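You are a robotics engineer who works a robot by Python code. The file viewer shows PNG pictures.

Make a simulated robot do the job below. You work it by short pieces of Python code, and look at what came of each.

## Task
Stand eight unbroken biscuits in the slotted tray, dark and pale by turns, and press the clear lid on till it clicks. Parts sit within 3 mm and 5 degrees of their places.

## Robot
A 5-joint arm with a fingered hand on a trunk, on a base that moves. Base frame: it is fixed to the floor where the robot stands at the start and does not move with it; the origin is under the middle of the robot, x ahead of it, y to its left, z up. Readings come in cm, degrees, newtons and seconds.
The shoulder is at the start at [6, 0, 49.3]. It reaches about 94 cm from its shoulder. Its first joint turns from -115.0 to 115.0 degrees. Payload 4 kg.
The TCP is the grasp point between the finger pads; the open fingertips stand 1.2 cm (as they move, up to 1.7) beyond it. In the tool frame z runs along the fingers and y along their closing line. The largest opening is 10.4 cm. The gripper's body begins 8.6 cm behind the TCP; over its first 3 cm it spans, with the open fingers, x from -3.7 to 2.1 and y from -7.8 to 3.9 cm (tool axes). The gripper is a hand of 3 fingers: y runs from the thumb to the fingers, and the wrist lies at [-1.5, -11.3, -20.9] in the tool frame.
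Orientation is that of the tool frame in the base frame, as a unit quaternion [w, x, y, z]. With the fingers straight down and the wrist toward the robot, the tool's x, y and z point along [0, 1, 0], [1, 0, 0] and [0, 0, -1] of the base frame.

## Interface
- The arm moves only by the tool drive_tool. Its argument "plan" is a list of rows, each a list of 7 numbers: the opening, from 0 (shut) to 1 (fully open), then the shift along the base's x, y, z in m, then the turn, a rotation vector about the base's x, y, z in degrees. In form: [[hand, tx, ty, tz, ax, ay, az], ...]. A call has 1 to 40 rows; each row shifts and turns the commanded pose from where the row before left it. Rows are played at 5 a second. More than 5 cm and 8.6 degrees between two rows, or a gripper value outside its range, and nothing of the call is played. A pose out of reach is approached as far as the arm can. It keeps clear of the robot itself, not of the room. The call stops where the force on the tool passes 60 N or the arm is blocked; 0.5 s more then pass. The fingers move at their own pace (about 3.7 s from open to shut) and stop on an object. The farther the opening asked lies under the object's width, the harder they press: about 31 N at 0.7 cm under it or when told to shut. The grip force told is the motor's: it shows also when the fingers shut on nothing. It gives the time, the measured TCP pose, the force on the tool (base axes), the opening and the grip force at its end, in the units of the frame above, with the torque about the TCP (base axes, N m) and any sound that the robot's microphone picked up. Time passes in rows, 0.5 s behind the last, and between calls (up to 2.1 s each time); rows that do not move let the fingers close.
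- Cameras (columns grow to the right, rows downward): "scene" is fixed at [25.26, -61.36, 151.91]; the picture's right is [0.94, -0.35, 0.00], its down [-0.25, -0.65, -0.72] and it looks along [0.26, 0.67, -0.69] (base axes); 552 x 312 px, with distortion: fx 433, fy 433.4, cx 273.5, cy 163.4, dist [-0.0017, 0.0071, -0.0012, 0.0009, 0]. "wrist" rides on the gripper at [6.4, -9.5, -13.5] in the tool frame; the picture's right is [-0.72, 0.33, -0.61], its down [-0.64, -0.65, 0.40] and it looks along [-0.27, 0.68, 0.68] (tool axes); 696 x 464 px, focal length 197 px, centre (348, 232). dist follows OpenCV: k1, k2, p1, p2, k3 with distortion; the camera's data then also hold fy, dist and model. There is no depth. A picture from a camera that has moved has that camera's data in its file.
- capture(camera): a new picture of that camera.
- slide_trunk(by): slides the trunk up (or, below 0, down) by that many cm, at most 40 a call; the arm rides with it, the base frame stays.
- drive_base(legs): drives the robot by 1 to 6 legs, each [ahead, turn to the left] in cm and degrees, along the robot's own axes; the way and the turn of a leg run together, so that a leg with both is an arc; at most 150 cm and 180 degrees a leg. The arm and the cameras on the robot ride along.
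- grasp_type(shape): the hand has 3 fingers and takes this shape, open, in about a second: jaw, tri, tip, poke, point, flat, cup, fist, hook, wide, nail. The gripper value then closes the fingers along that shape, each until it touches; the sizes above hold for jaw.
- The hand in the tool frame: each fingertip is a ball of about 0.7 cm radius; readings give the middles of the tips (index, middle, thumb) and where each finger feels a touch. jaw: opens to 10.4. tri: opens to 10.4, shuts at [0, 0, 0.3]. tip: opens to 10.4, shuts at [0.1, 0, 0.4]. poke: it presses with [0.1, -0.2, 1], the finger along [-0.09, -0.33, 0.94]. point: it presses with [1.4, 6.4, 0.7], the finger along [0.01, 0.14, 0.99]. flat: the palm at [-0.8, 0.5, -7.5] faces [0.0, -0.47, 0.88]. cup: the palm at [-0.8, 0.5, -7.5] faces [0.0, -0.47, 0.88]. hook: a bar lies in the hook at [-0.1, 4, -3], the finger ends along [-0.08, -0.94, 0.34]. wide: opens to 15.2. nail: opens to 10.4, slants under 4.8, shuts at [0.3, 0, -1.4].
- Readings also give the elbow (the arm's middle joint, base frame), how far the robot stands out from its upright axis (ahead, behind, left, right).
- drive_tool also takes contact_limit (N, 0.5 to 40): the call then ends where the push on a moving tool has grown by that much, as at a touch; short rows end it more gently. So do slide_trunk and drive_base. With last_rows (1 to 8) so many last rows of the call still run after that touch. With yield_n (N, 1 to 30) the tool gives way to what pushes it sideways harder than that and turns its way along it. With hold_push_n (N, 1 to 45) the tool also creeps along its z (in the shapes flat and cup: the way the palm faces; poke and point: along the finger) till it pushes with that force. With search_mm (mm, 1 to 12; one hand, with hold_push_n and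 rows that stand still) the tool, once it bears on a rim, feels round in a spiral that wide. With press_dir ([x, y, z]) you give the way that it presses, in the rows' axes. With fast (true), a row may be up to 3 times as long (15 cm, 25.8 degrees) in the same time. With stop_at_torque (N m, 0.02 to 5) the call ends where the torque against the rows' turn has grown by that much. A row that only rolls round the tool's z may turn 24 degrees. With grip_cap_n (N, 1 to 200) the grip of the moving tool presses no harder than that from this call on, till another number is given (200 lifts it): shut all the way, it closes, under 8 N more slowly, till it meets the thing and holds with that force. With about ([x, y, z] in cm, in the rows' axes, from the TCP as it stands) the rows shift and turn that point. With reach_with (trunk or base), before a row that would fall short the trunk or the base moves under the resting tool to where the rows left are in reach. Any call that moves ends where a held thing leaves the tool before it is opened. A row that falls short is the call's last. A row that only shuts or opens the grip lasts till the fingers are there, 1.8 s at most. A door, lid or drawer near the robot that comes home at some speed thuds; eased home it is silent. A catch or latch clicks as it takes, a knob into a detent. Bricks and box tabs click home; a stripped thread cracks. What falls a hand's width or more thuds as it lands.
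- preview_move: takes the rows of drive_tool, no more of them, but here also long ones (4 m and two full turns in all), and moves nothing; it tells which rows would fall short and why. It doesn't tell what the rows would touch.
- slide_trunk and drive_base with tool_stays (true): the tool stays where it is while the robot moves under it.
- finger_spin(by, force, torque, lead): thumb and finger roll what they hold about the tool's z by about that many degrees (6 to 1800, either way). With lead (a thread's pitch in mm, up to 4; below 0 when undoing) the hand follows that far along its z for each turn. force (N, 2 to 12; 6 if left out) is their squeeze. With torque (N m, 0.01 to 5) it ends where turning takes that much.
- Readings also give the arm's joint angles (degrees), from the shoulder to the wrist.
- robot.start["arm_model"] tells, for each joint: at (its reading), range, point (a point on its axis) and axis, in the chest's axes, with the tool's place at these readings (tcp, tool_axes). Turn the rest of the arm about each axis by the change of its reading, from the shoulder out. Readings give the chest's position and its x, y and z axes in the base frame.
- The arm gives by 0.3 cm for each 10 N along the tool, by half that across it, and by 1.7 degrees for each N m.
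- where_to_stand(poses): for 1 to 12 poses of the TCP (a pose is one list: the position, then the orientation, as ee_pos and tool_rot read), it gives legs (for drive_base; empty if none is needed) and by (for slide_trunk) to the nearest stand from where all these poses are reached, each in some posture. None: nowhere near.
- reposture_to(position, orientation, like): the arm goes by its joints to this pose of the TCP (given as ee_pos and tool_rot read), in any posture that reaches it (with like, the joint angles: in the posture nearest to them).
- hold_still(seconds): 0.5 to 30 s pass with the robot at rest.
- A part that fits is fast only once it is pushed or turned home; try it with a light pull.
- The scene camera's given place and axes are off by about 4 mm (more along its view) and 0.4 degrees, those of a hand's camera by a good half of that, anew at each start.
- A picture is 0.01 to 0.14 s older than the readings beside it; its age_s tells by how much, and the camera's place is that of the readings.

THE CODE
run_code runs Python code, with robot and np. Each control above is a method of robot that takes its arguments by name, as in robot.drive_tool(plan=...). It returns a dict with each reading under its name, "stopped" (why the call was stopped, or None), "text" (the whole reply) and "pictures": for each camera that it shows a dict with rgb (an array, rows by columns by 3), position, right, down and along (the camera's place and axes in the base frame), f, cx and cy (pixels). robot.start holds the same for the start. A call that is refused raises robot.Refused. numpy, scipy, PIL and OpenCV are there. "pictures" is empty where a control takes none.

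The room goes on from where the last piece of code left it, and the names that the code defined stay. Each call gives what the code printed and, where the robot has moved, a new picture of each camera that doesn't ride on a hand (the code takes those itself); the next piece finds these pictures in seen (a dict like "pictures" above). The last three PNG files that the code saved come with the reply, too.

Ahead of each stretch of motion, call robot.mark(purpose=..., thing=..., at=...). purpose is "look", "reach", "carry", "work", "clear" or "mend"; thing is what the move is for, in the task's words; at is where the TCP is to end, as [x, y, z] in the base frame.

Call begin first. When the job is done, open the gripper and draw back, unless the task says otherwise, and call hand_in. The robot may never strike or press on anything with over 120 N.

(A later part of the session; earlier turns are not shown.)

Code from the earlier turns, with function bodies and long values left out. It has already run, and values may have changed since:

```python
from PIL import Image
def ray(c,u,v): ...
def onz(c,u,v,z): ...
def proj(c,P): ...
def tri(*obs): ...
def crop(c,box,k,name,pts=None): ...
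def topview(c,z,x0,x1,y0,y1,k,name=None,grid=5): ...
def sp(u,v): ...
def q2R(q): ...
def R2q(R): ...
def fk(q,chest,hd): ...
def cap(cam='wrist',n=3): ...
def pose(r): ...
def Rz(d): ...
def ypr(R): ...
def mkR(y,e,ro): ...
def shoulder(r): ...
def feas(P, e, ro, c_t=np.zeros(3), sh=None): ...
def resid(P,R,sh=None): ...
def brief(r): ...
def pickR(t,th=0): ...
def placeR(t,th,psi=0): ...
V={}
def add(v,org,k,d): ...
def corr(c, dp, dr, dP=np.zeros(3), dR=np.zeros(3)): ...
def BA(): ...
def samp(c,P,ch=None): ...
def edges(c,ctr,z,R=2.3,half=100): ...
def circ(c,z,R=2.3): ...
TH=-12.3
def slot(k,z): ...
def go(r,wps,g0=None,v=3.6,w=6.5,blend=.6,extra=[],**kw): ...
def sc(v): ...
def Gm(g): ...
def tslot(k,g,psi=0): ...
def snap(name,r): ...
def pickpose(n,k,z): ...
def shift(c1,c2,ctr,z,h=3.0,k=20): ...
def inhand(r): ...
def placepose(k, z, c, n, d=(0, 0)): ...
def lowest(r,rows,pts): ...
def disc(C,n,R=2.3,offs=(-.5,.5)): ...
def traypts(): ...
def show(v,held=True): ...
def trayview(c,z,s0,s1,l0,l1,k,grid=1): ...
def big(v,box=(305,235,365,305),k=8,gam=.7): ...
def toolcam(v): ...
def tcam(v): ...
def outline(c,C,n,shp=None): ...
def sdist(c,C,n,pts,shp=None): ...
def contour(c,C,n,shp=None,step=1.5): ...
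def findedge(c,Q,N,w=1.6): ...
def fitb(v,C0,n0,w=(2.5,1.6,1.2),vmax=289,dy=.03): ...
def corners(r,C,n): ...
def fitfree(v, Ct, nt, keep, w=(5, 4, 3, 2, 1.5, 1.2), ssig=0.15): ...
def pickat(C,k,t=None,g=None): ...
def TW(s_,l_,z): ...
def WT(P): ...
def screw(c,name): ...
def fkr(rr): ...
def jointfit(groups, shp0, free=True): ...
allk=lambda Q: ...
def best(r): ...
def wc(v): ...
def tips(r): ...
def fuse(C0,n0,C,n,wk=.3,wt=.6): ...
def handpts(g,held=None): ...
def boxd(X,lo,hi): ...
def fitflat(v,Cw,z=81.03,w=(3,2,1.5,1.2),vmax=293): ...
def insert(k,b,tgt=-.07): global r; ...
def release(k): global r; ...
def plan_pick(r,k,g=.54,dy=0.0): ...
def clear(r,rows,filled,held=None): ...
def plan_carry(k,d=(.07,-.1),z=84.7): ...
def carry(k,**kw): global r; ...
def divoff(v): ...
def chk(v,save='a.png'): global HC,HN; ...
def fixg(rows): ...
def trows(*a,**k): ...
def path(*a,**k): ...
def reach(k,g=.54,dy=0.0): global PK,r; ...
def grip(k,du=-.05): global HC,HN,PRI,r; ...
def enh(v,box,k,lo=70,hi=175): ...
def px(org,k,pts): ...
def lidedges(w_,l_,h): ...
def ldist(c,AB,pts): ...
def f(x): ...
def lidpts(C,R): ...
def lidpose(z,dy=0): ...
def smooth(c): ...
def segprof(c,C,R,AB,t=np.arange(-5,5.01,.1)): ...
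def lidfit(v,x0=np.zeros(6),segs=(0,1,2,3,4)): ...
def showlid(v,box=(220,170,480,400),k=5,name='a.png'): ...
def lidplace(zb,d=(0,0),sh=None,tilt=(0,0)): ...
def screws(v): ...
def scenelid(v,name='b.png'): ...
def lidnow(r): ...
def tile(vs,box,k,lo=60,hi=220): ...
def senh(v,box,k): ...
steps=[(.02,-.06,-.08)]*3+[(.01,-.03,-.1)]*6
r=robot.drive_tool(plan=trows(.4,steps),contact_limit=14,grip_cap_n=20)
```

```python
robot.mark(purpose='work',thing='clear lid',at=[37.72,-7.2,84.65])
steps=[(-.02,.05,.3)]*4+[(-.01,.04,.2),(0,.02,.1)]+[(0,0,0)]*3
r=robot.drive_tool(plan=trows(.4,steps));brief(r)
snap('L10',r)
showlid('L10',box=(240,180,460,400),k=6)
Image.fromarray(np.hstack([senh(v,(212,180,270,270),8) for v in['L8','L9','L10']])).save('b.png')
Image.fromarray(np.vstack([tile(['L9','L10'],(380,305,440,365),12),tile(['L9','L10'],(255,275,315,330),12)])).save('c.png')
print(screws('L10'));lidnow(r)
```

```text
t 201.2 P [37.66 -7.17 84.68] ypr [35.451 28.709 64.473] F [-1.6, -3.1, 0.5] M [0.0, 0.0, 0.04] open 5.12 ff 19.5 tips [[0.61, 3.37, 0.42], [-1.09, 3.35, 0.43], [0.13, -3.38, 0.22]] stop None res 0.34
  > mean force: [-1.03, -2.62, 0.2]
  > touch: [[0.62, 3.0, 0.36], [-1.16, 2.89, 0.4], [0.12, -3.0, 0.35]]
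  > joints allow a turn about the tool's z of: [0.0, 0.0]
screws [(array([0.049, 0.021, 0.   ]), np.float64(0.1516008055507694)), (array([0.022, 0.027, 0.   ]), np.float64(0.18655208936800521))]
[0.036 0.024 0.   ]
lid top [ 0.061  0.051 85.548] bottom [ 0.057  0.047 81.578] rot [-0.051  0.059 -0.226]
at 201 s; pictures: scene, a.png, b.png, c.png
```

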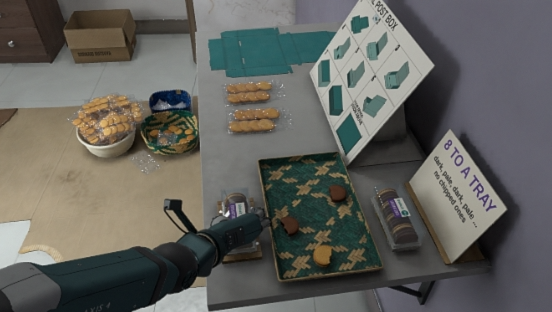

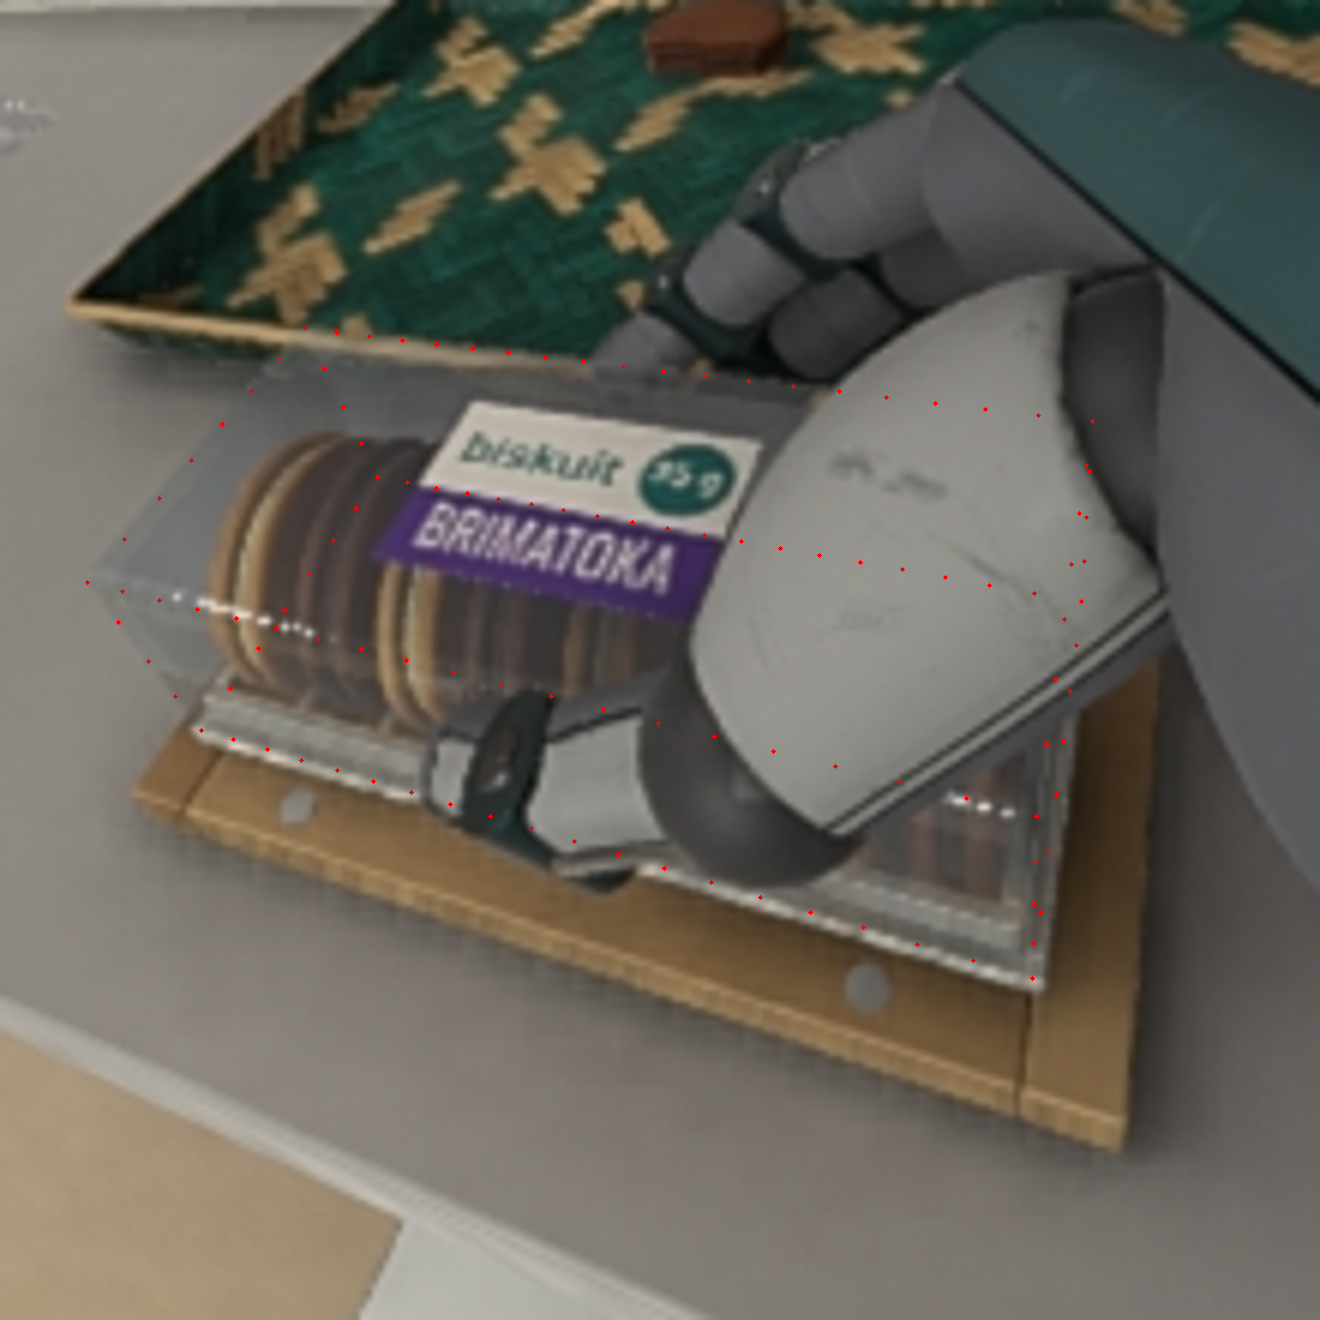

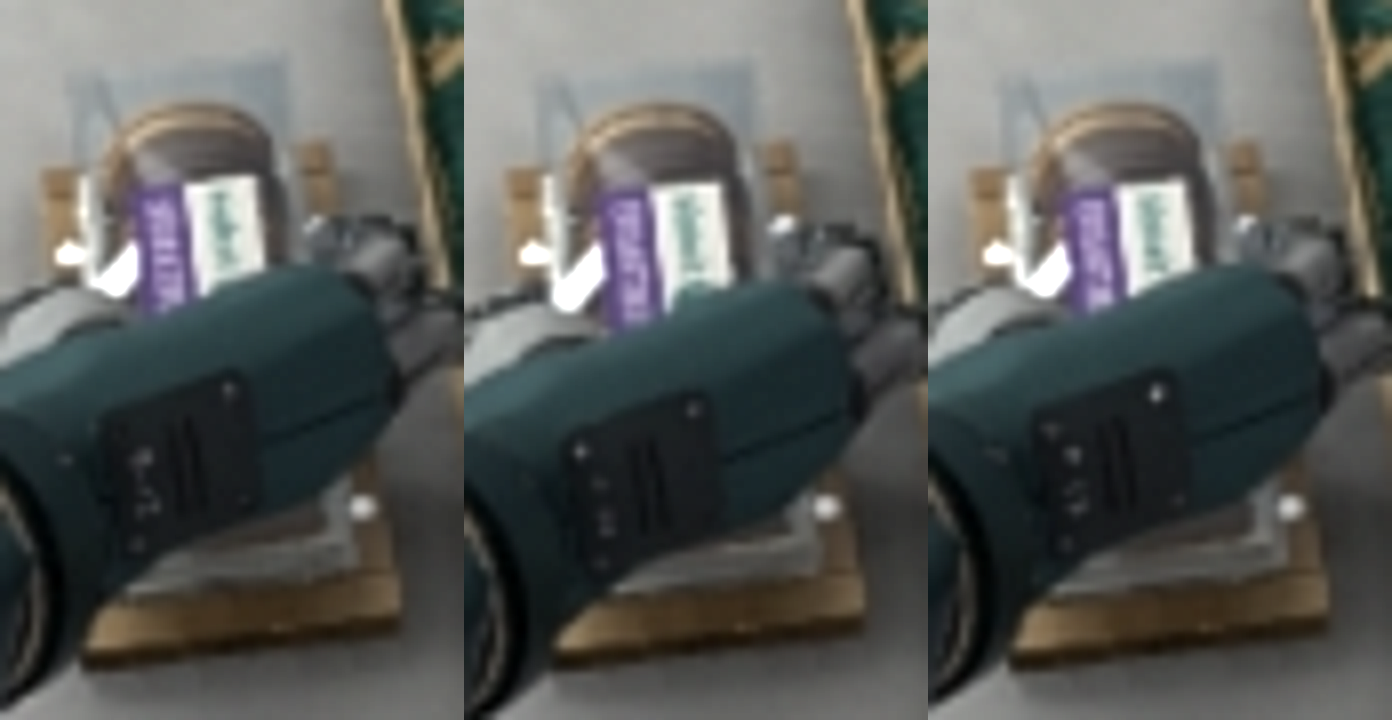

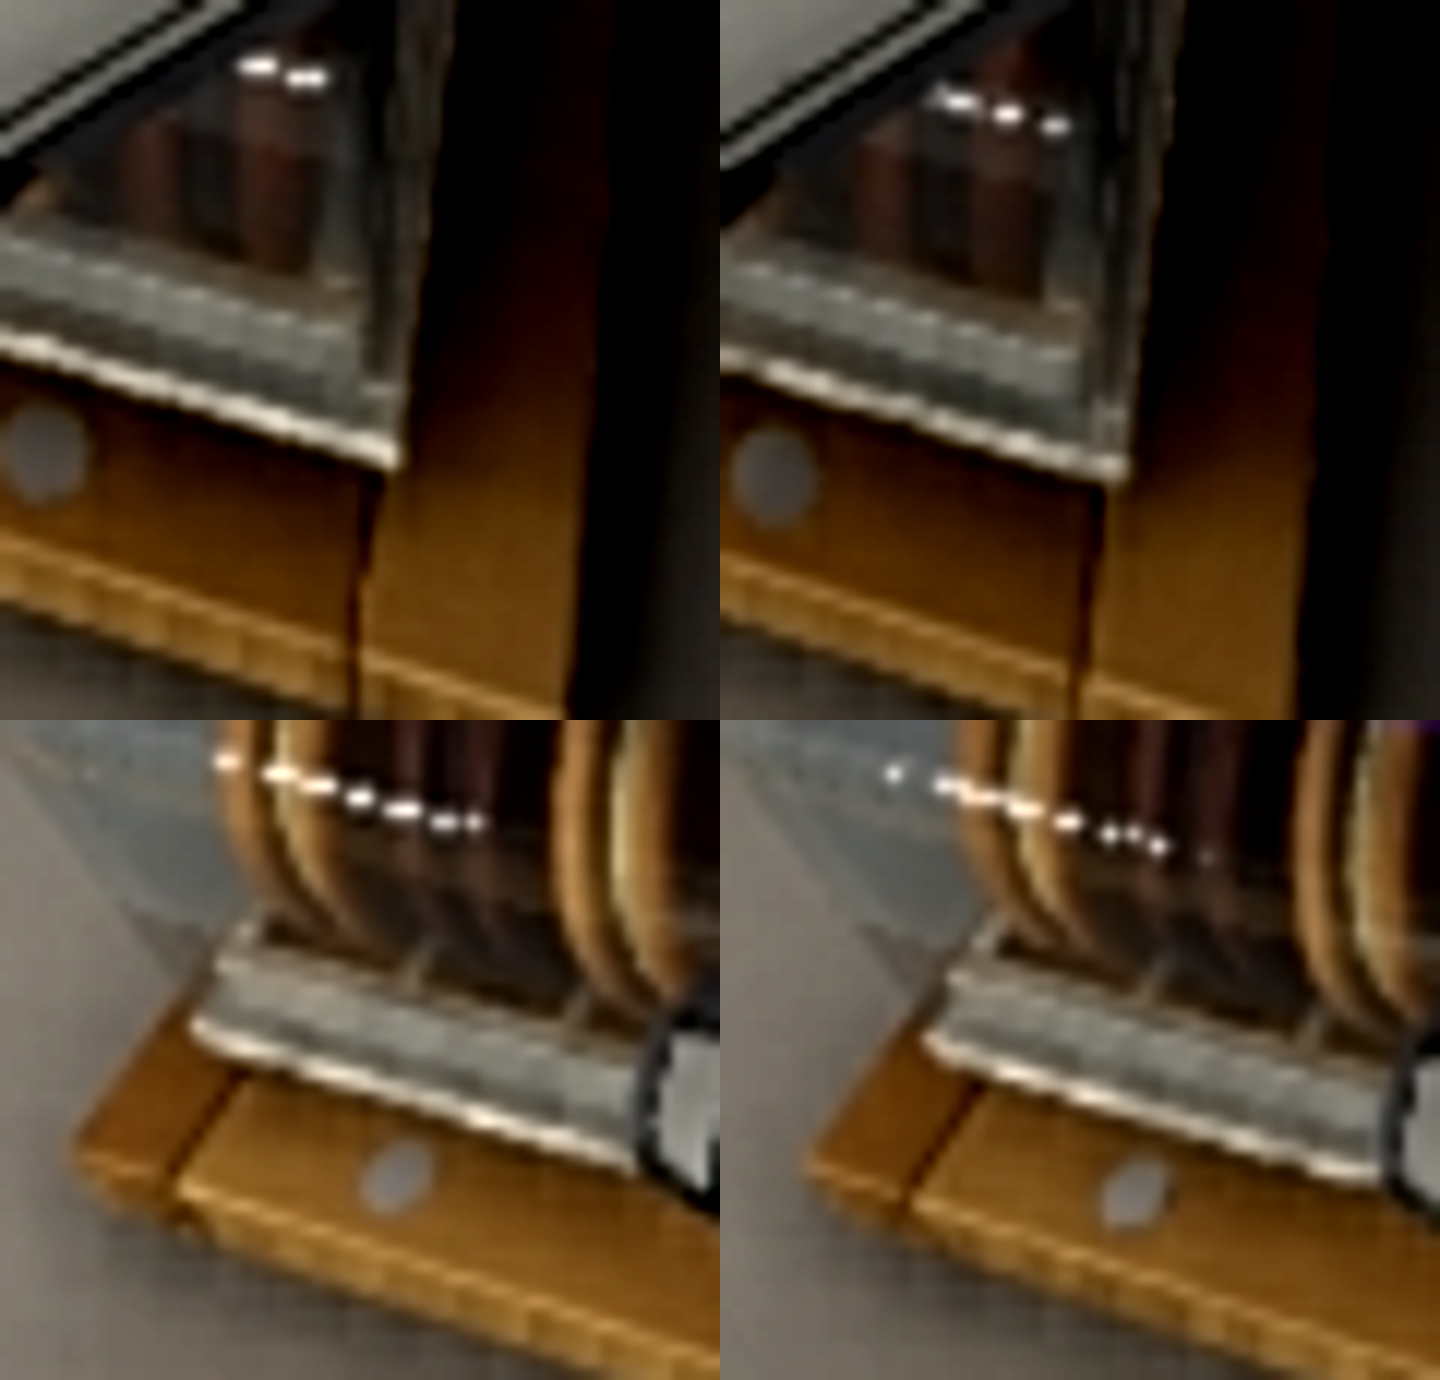

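```python
steps=[(-.01,-.03,.1),(0,-.03,.1),(0,0,.07)]+[(0,0,0)]*3
r=robot.drive_tool(plan=trows(.4,steps));brief(r)
snap('L11',r)
showlid('L11',box=(240,180,460,400),k=6)
Image.fromarray(np.hstack([senh(v,(212,180,270,270),8) for v in['L8','L10','L11']])).save('b.png')
Image.fromarray(np.vstack([tile(['L10','L11'],(380,305,440,365),12),tile(['L10','L11'],(255,275,315,330),12)])).save('c.png')
print(screws('L11'));lidnow(r)
```

```text
t 202.5 P [37.67 -7.29 84.87] ypr [35.744 28.762 64.469] F [0.6, -0.6, -1.2] M [-0.01, -0.02, 0.02] open 5.07 ff 19.5 tips [[0.61, 3.37, 0.42], [-1.09, 3.35, 0.43], [0.25, -3.36, 0.35]] stop None res -0.28
  > mean force: [0.31, -0.42, -1.15]
  > touch: [[0.65, 3.04, 0.32], [-1.15, 2.95, 0.42], [0.23, -2.98, 0.22]]
  > joints allow a turn about the tool's z of: [0.0, 0.0]
screws [(array([0.069, 0.023, 0.   ]), np.float64(0.15199244289759925)), (array([0.067, 0.006, 0.   ]), np.float64(0.176980113024321))]
[0.068 0.014 0.   ]
lid top [ 0.057  0.023 85.789] bottom [ 0.054  0.021 81.819] rot [-0.035  0.042 -0.079]
at 203 s; pictures: scene, a.png, b.png, c.png
```

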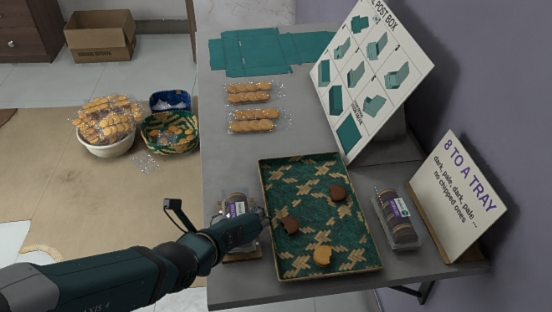

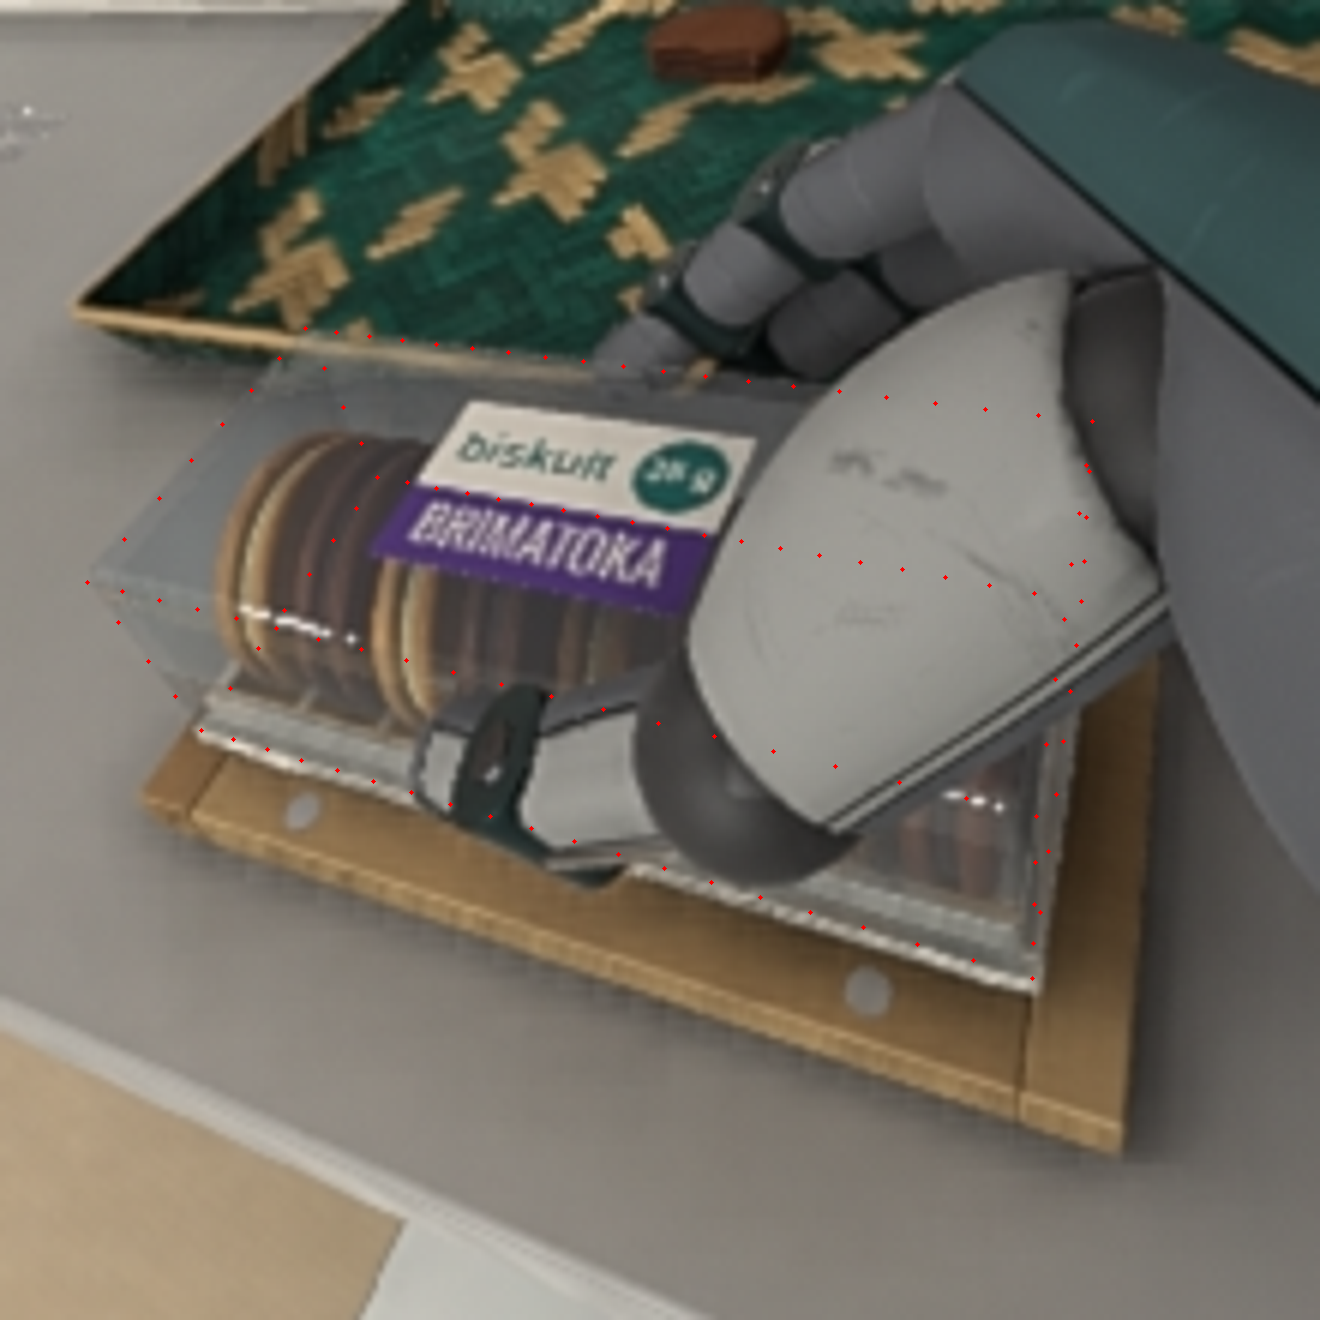

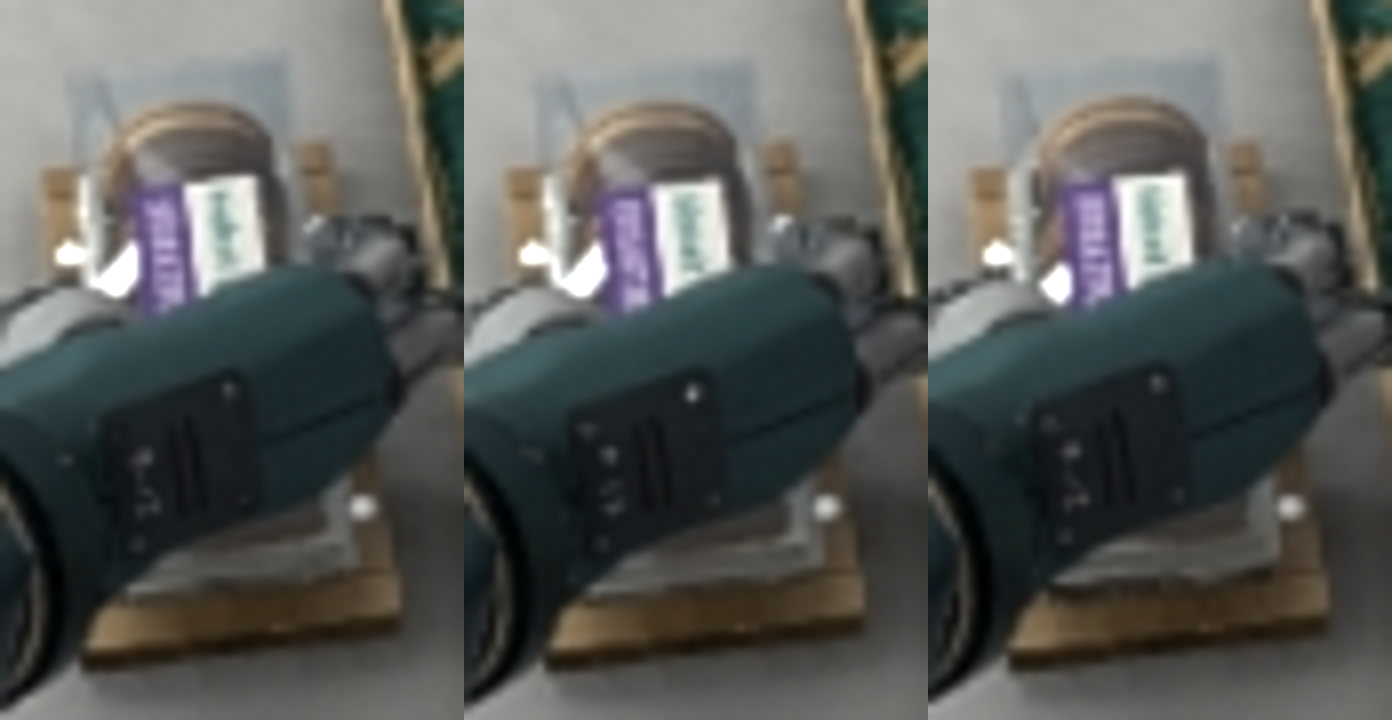

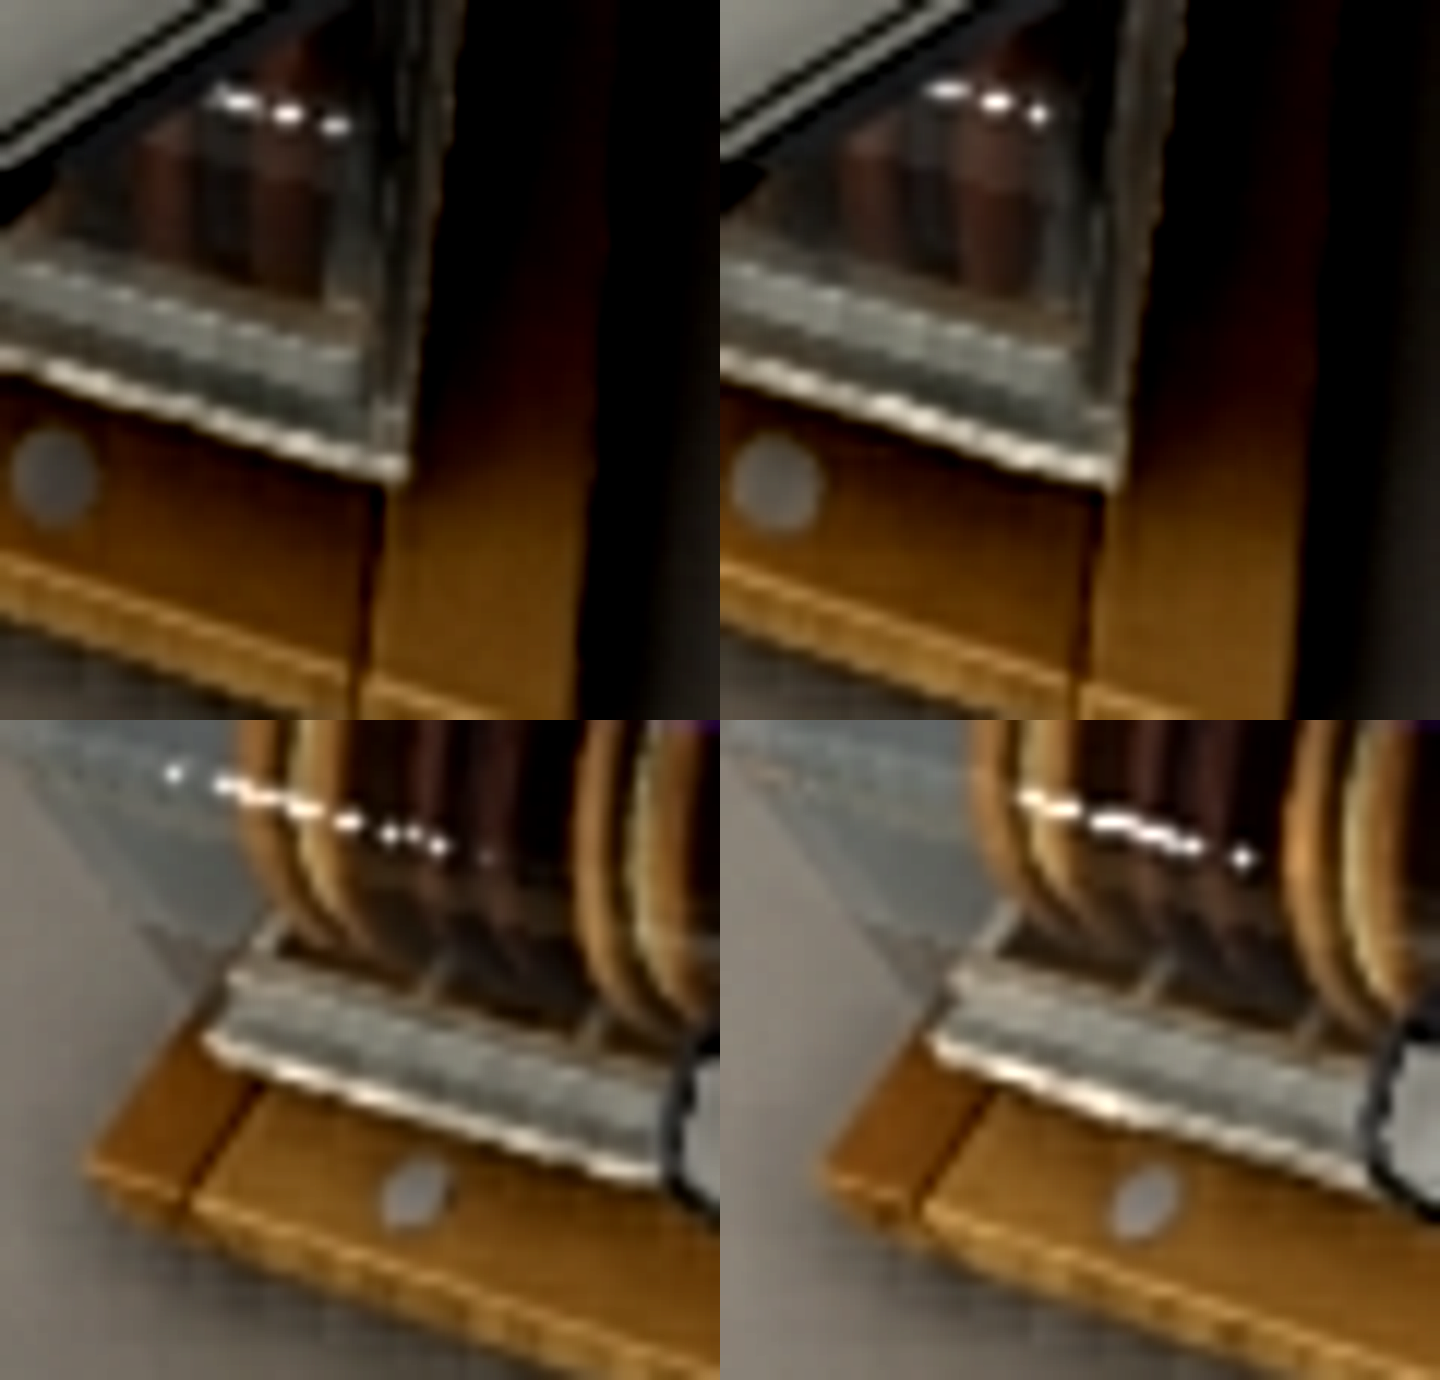

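```python
robot.mark(purpose='work',thing='clear lid',at=[37.68,-7.25,84.62])
r=robot.drive_tool(plan=trows(.4,[(0,0,-.13),(0,0,-.12),(0,0,-.1)]));brief(r)
assert -0.8<r['force'][2]<8
P_,R_=best(r)
steps=[(0,0,.4),(0,-.1,1.0),(0,-.5,1.8),(-.3,-1.3,2.4),(-.8,-2.0,2.4),(-1,-2.2,2.0),(-.9,-1.7,1.3),(-.4,-.7,.5)]
end=P_+Rz(TH)@np.sum(steps,0)
robot.mark(purpose='clear',thing='clear lid',at=[float(round(a,1)) for a in end])
r=robot.drive_tool(plan=trows(.68,[(0,0,0)]));brief(r)
rows=trows(.68,steps)
print(robot.preview_move(plan=rows)['text'])
```

```text
t 203.3 P [37.59 -7.35 84.59] ypr [35.688 28.602 64.364] F [-0.9, -2.4, -0.1] M [0.02, -0.04, 0.07] open 5.07 ff 20.2 tips [[0.61, 3.37, 0.42], [-1.09, 3.35, 0.43], [0.25, -3.36, 0.35]] stop None res -0.20
  > touch: [[0.56, 3.0, 0.4], [-1.12, 2.91, 0.39], [0.25, -2.97, 0.29]]
  > joints allow a turn about the tool's z of: [0.0, 0.0]
t 204.6 P [37.76 -7.33 84.65] ypr [35.569 28.655 64.418] F [-0.9, -0.1, 0.4] M [0.02, -0.02, -0.01] open 7.1 ff 0.2 tips [[0.65, 4.33, 0.39], [-1.07, 4.29, 0.38], [0.12, -4.45, 0.29]] stop None res -0.14
  > mean force: [-0.3, -1.06, 0.26]
  > joints allow a turn about the tool's z of: [0.0, 0.0]
would fall short: row 5, 7 (row 5: the arm can't take that pose from this posture; short by 2.2 cm and 1.0 degrees; no clear posture reaches the last pose from here; with reach_with the robot looks for a place from which the rows are in reach)
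fingertips at the last pose, as now bent (base frame): [[37.0, -14.9, 96.7], [36.8, -16.0, 95.4], [28.4, -13.7, 96.3]]
at 205 s; pictures: scene
```

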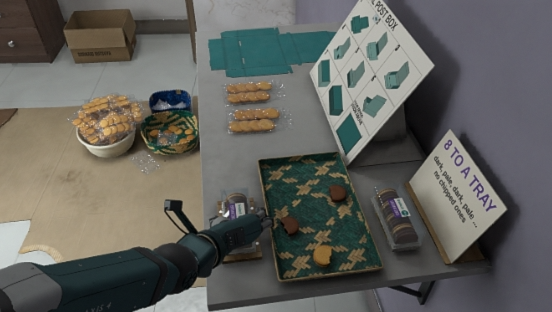

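```python
P_,R_=best(r)
end=TW(-10.5,-2.5,93.5)
robot.mark(purpose='clear',thing='clear lid',at=[float(round(a,1)) for a in end])
r=go(r,[(P_+[0,0,5.5],28.6,64.4,.68),(end,28.6,64.4,.68)],g0=.68,v=2.4)
snap('E1',r)
Image.fromarray(V['E1']['w']['rgb']).resize((1392,928),Image.BICUBIC).save('a.png')
Image.fromarray(senh('E1',(200,150,440,290),6)).save('b.png')
c=wc('E1');uv=proj(c,lidpts(TW(.05,.03,85.58),Rz(TH)));print(uv.min(0),uv.max(0))
b=(int(uv[:,0].min())-20,int(uv[:,1].min())-20,int(uv[:,0].max())+20,int(uv[:,1].max())+25)
crop(c,b,10,'c.png')
```

```text
t 207.1 P [27.08 -7.11 93.43] ypr [42.95  28.676 64.131] F [0.3, 0.1, 0.6] M [0.0, 0.02, 0.01] open 7.05 ff 0.1 tips [[0.65, 4.33, 0.39], [-1.07, 4.29, 0.38], [0.12, -4.45, 0.29]] stop None res -0.09
  > joints allow a turn about the tool's z of: [0.0, 0.0]
[325.079 229.673] [421.896 293.768]
at 207 s; pictures: scene, a.png, b.png, c.png
```

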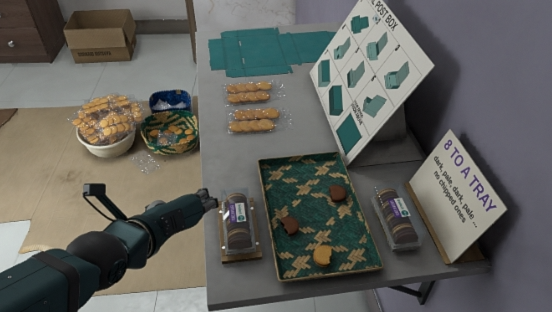

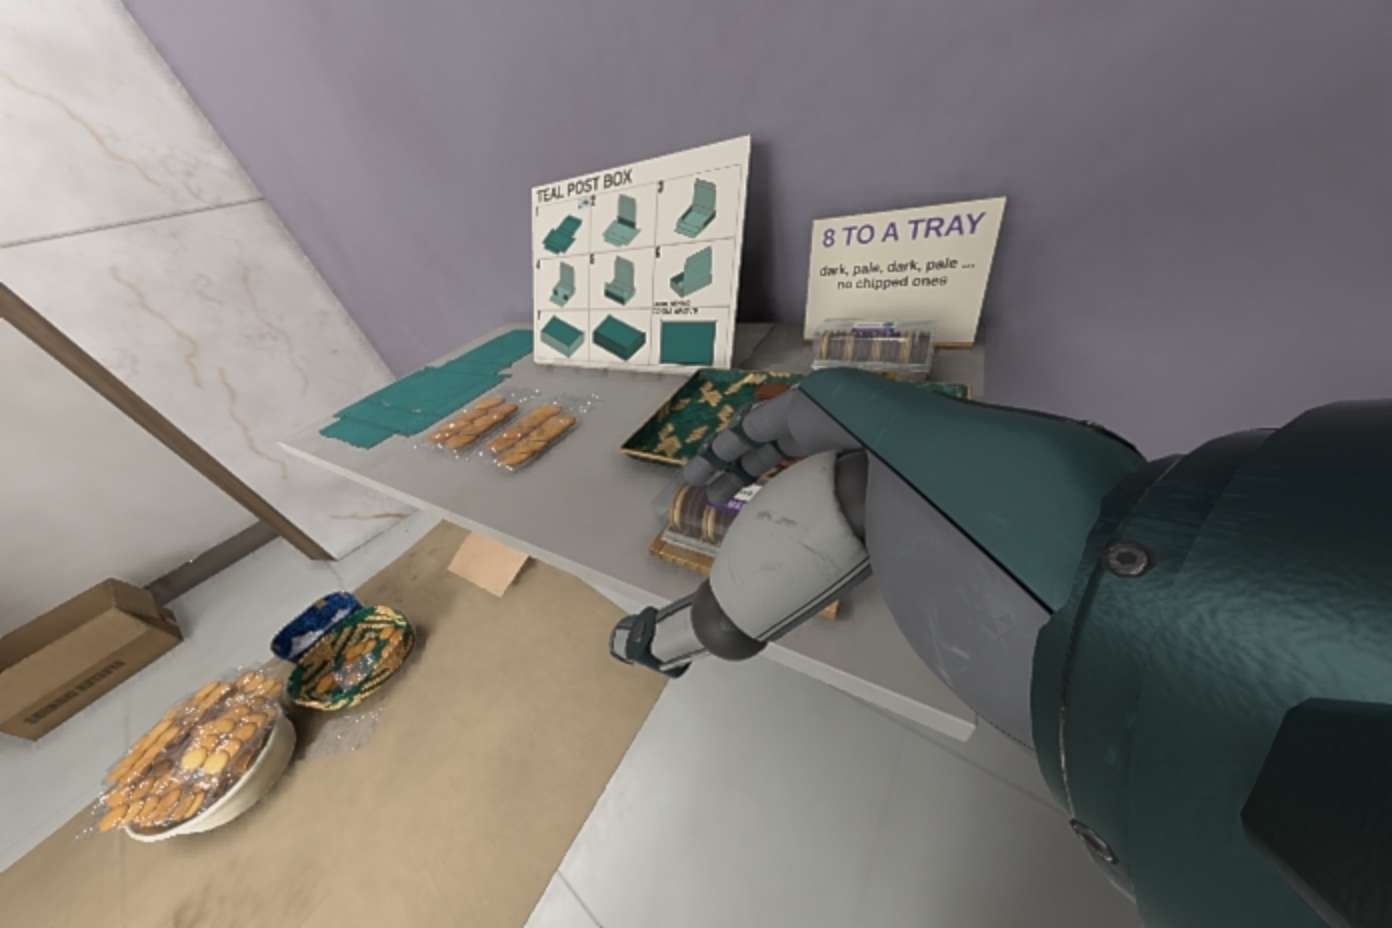

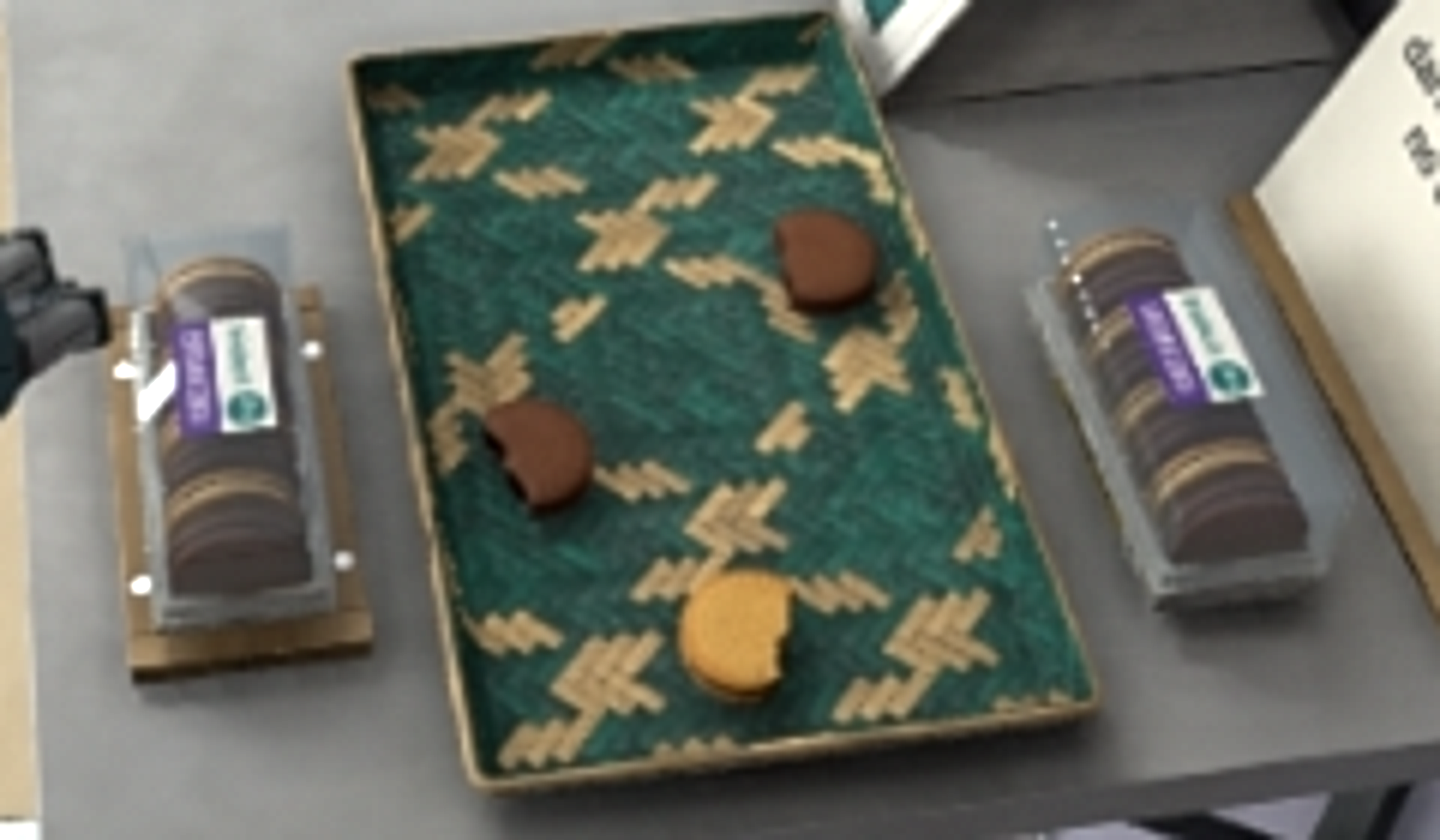

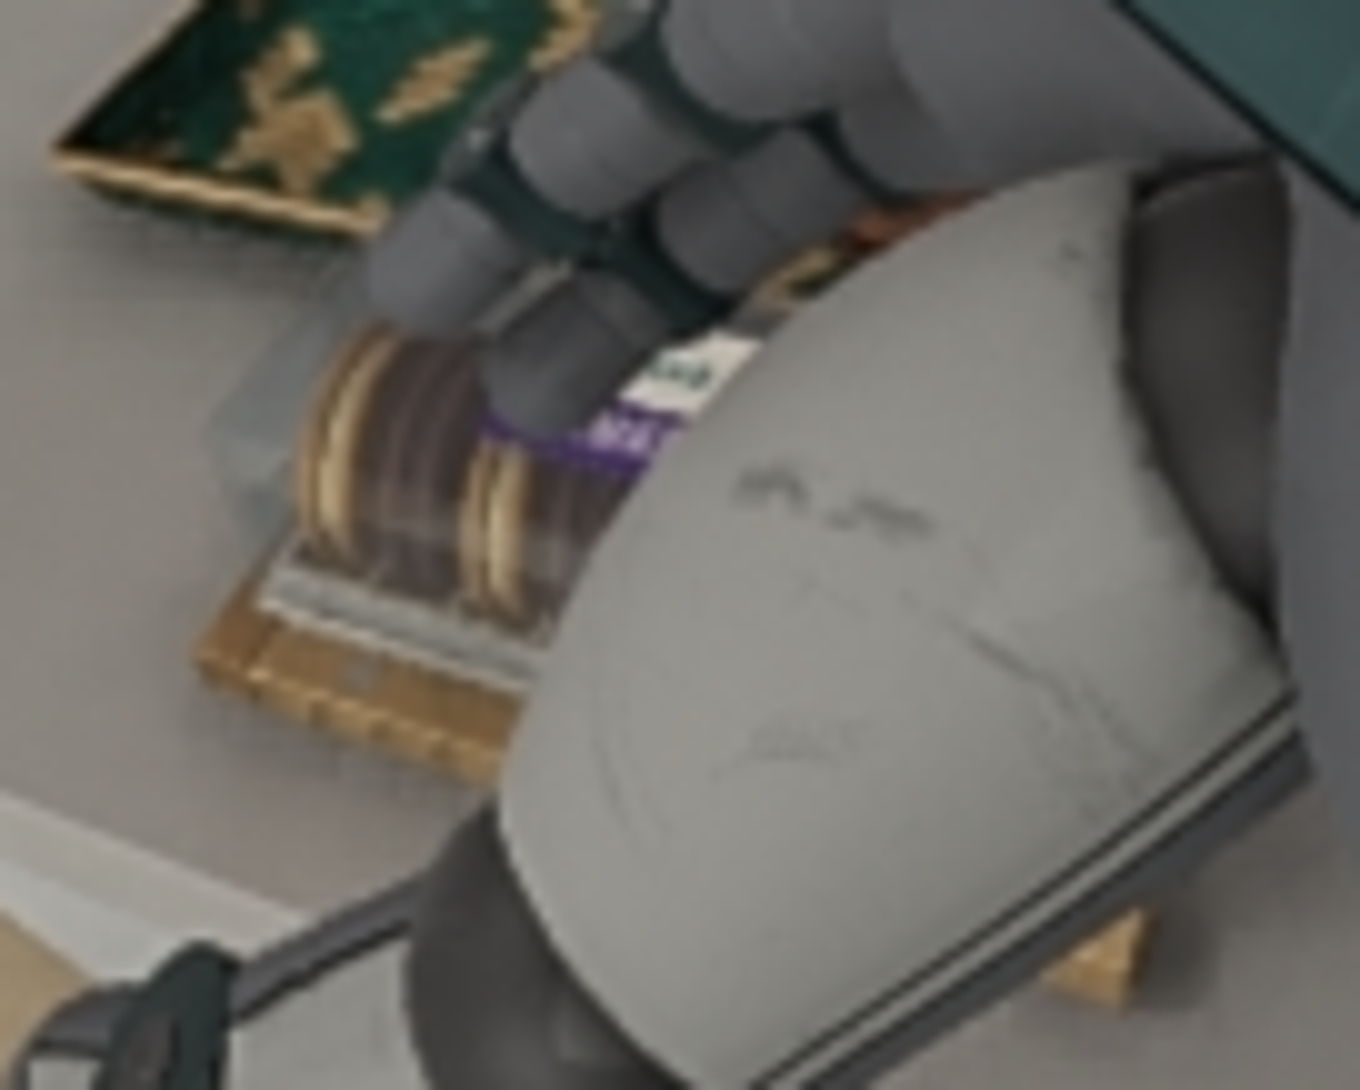

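```python
Image.fromarray(np.hstack([senh(v,(212,180,270,270),8) for v in['L1','L10','E1']])).save('a.png')
c=dict(sc('E1'));c['rgb']=(255*(c['rgb']/255)**.7).astype(np.uint8)
crop(c,(210,180,272,270),12,'b.png',proj(c,lidpts(TW(.05,.0,85.58),Rz(TH))))
Image.fromarray(np.vstack([np.array(Image.fromarray(p).resize((1104,624),Image.BICUBIC)) for p in (robot.start['pictures']['scene']['rgb'],V['E1']['s']['rgb'])])).save('c.png')
print([WT(t) for t in tips(r)])
```

```text
[array([-6.271, -1.099, 93.813]), array([-6.116, -2.15 , 92.46 ]), array([-14.864,  -2.91 ,  93.307])]
at 207 s; pictures: a.png, b.png, c.png
```

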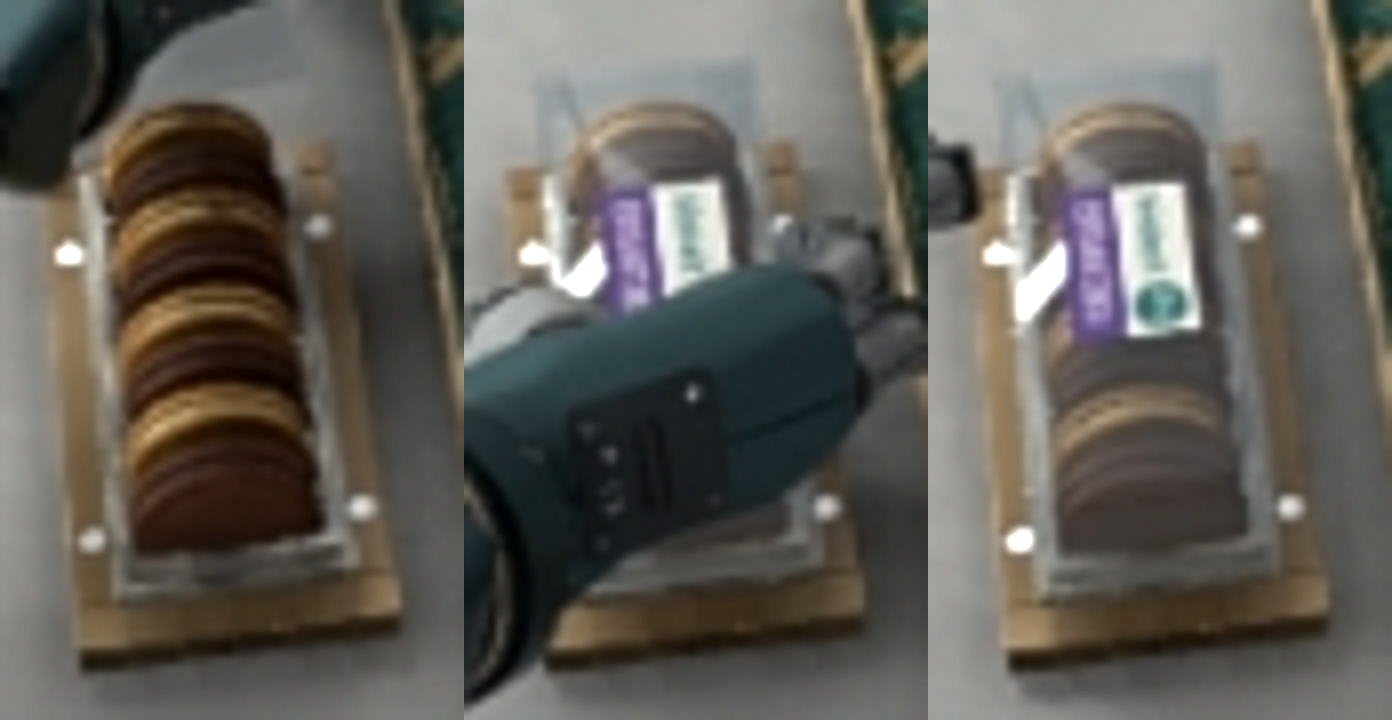

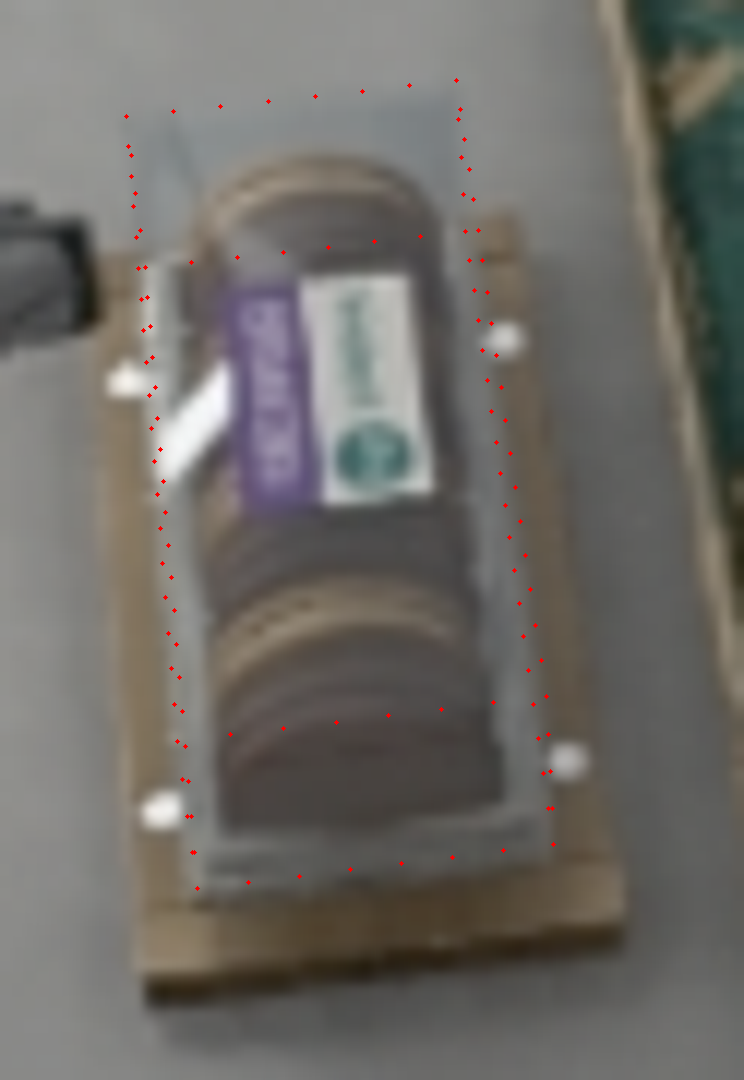

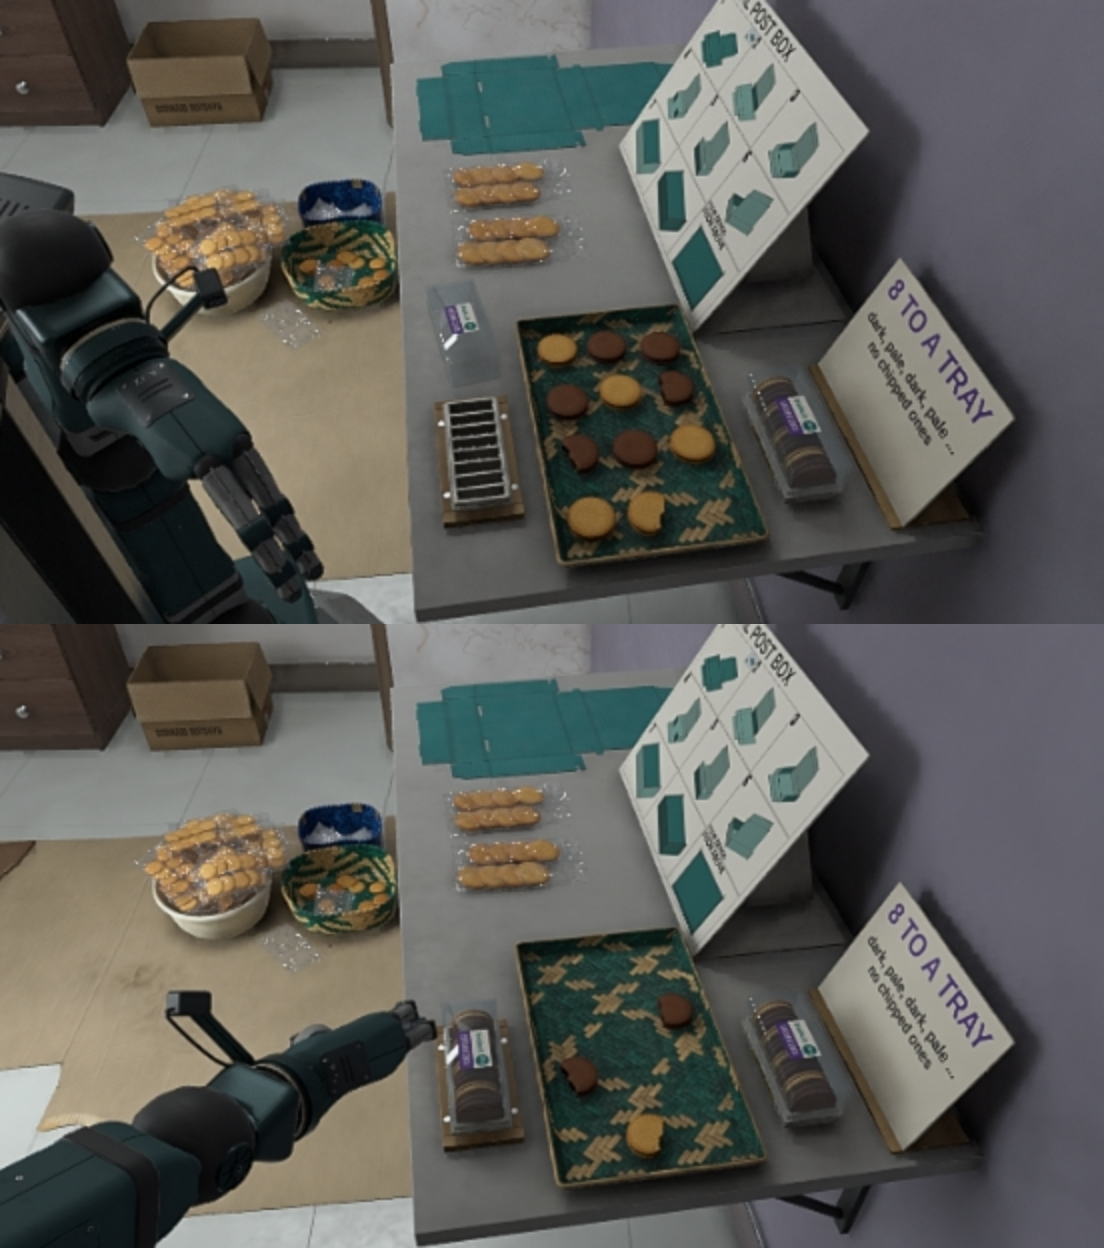

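Request:
hand_in()

```text
Handed in.
```

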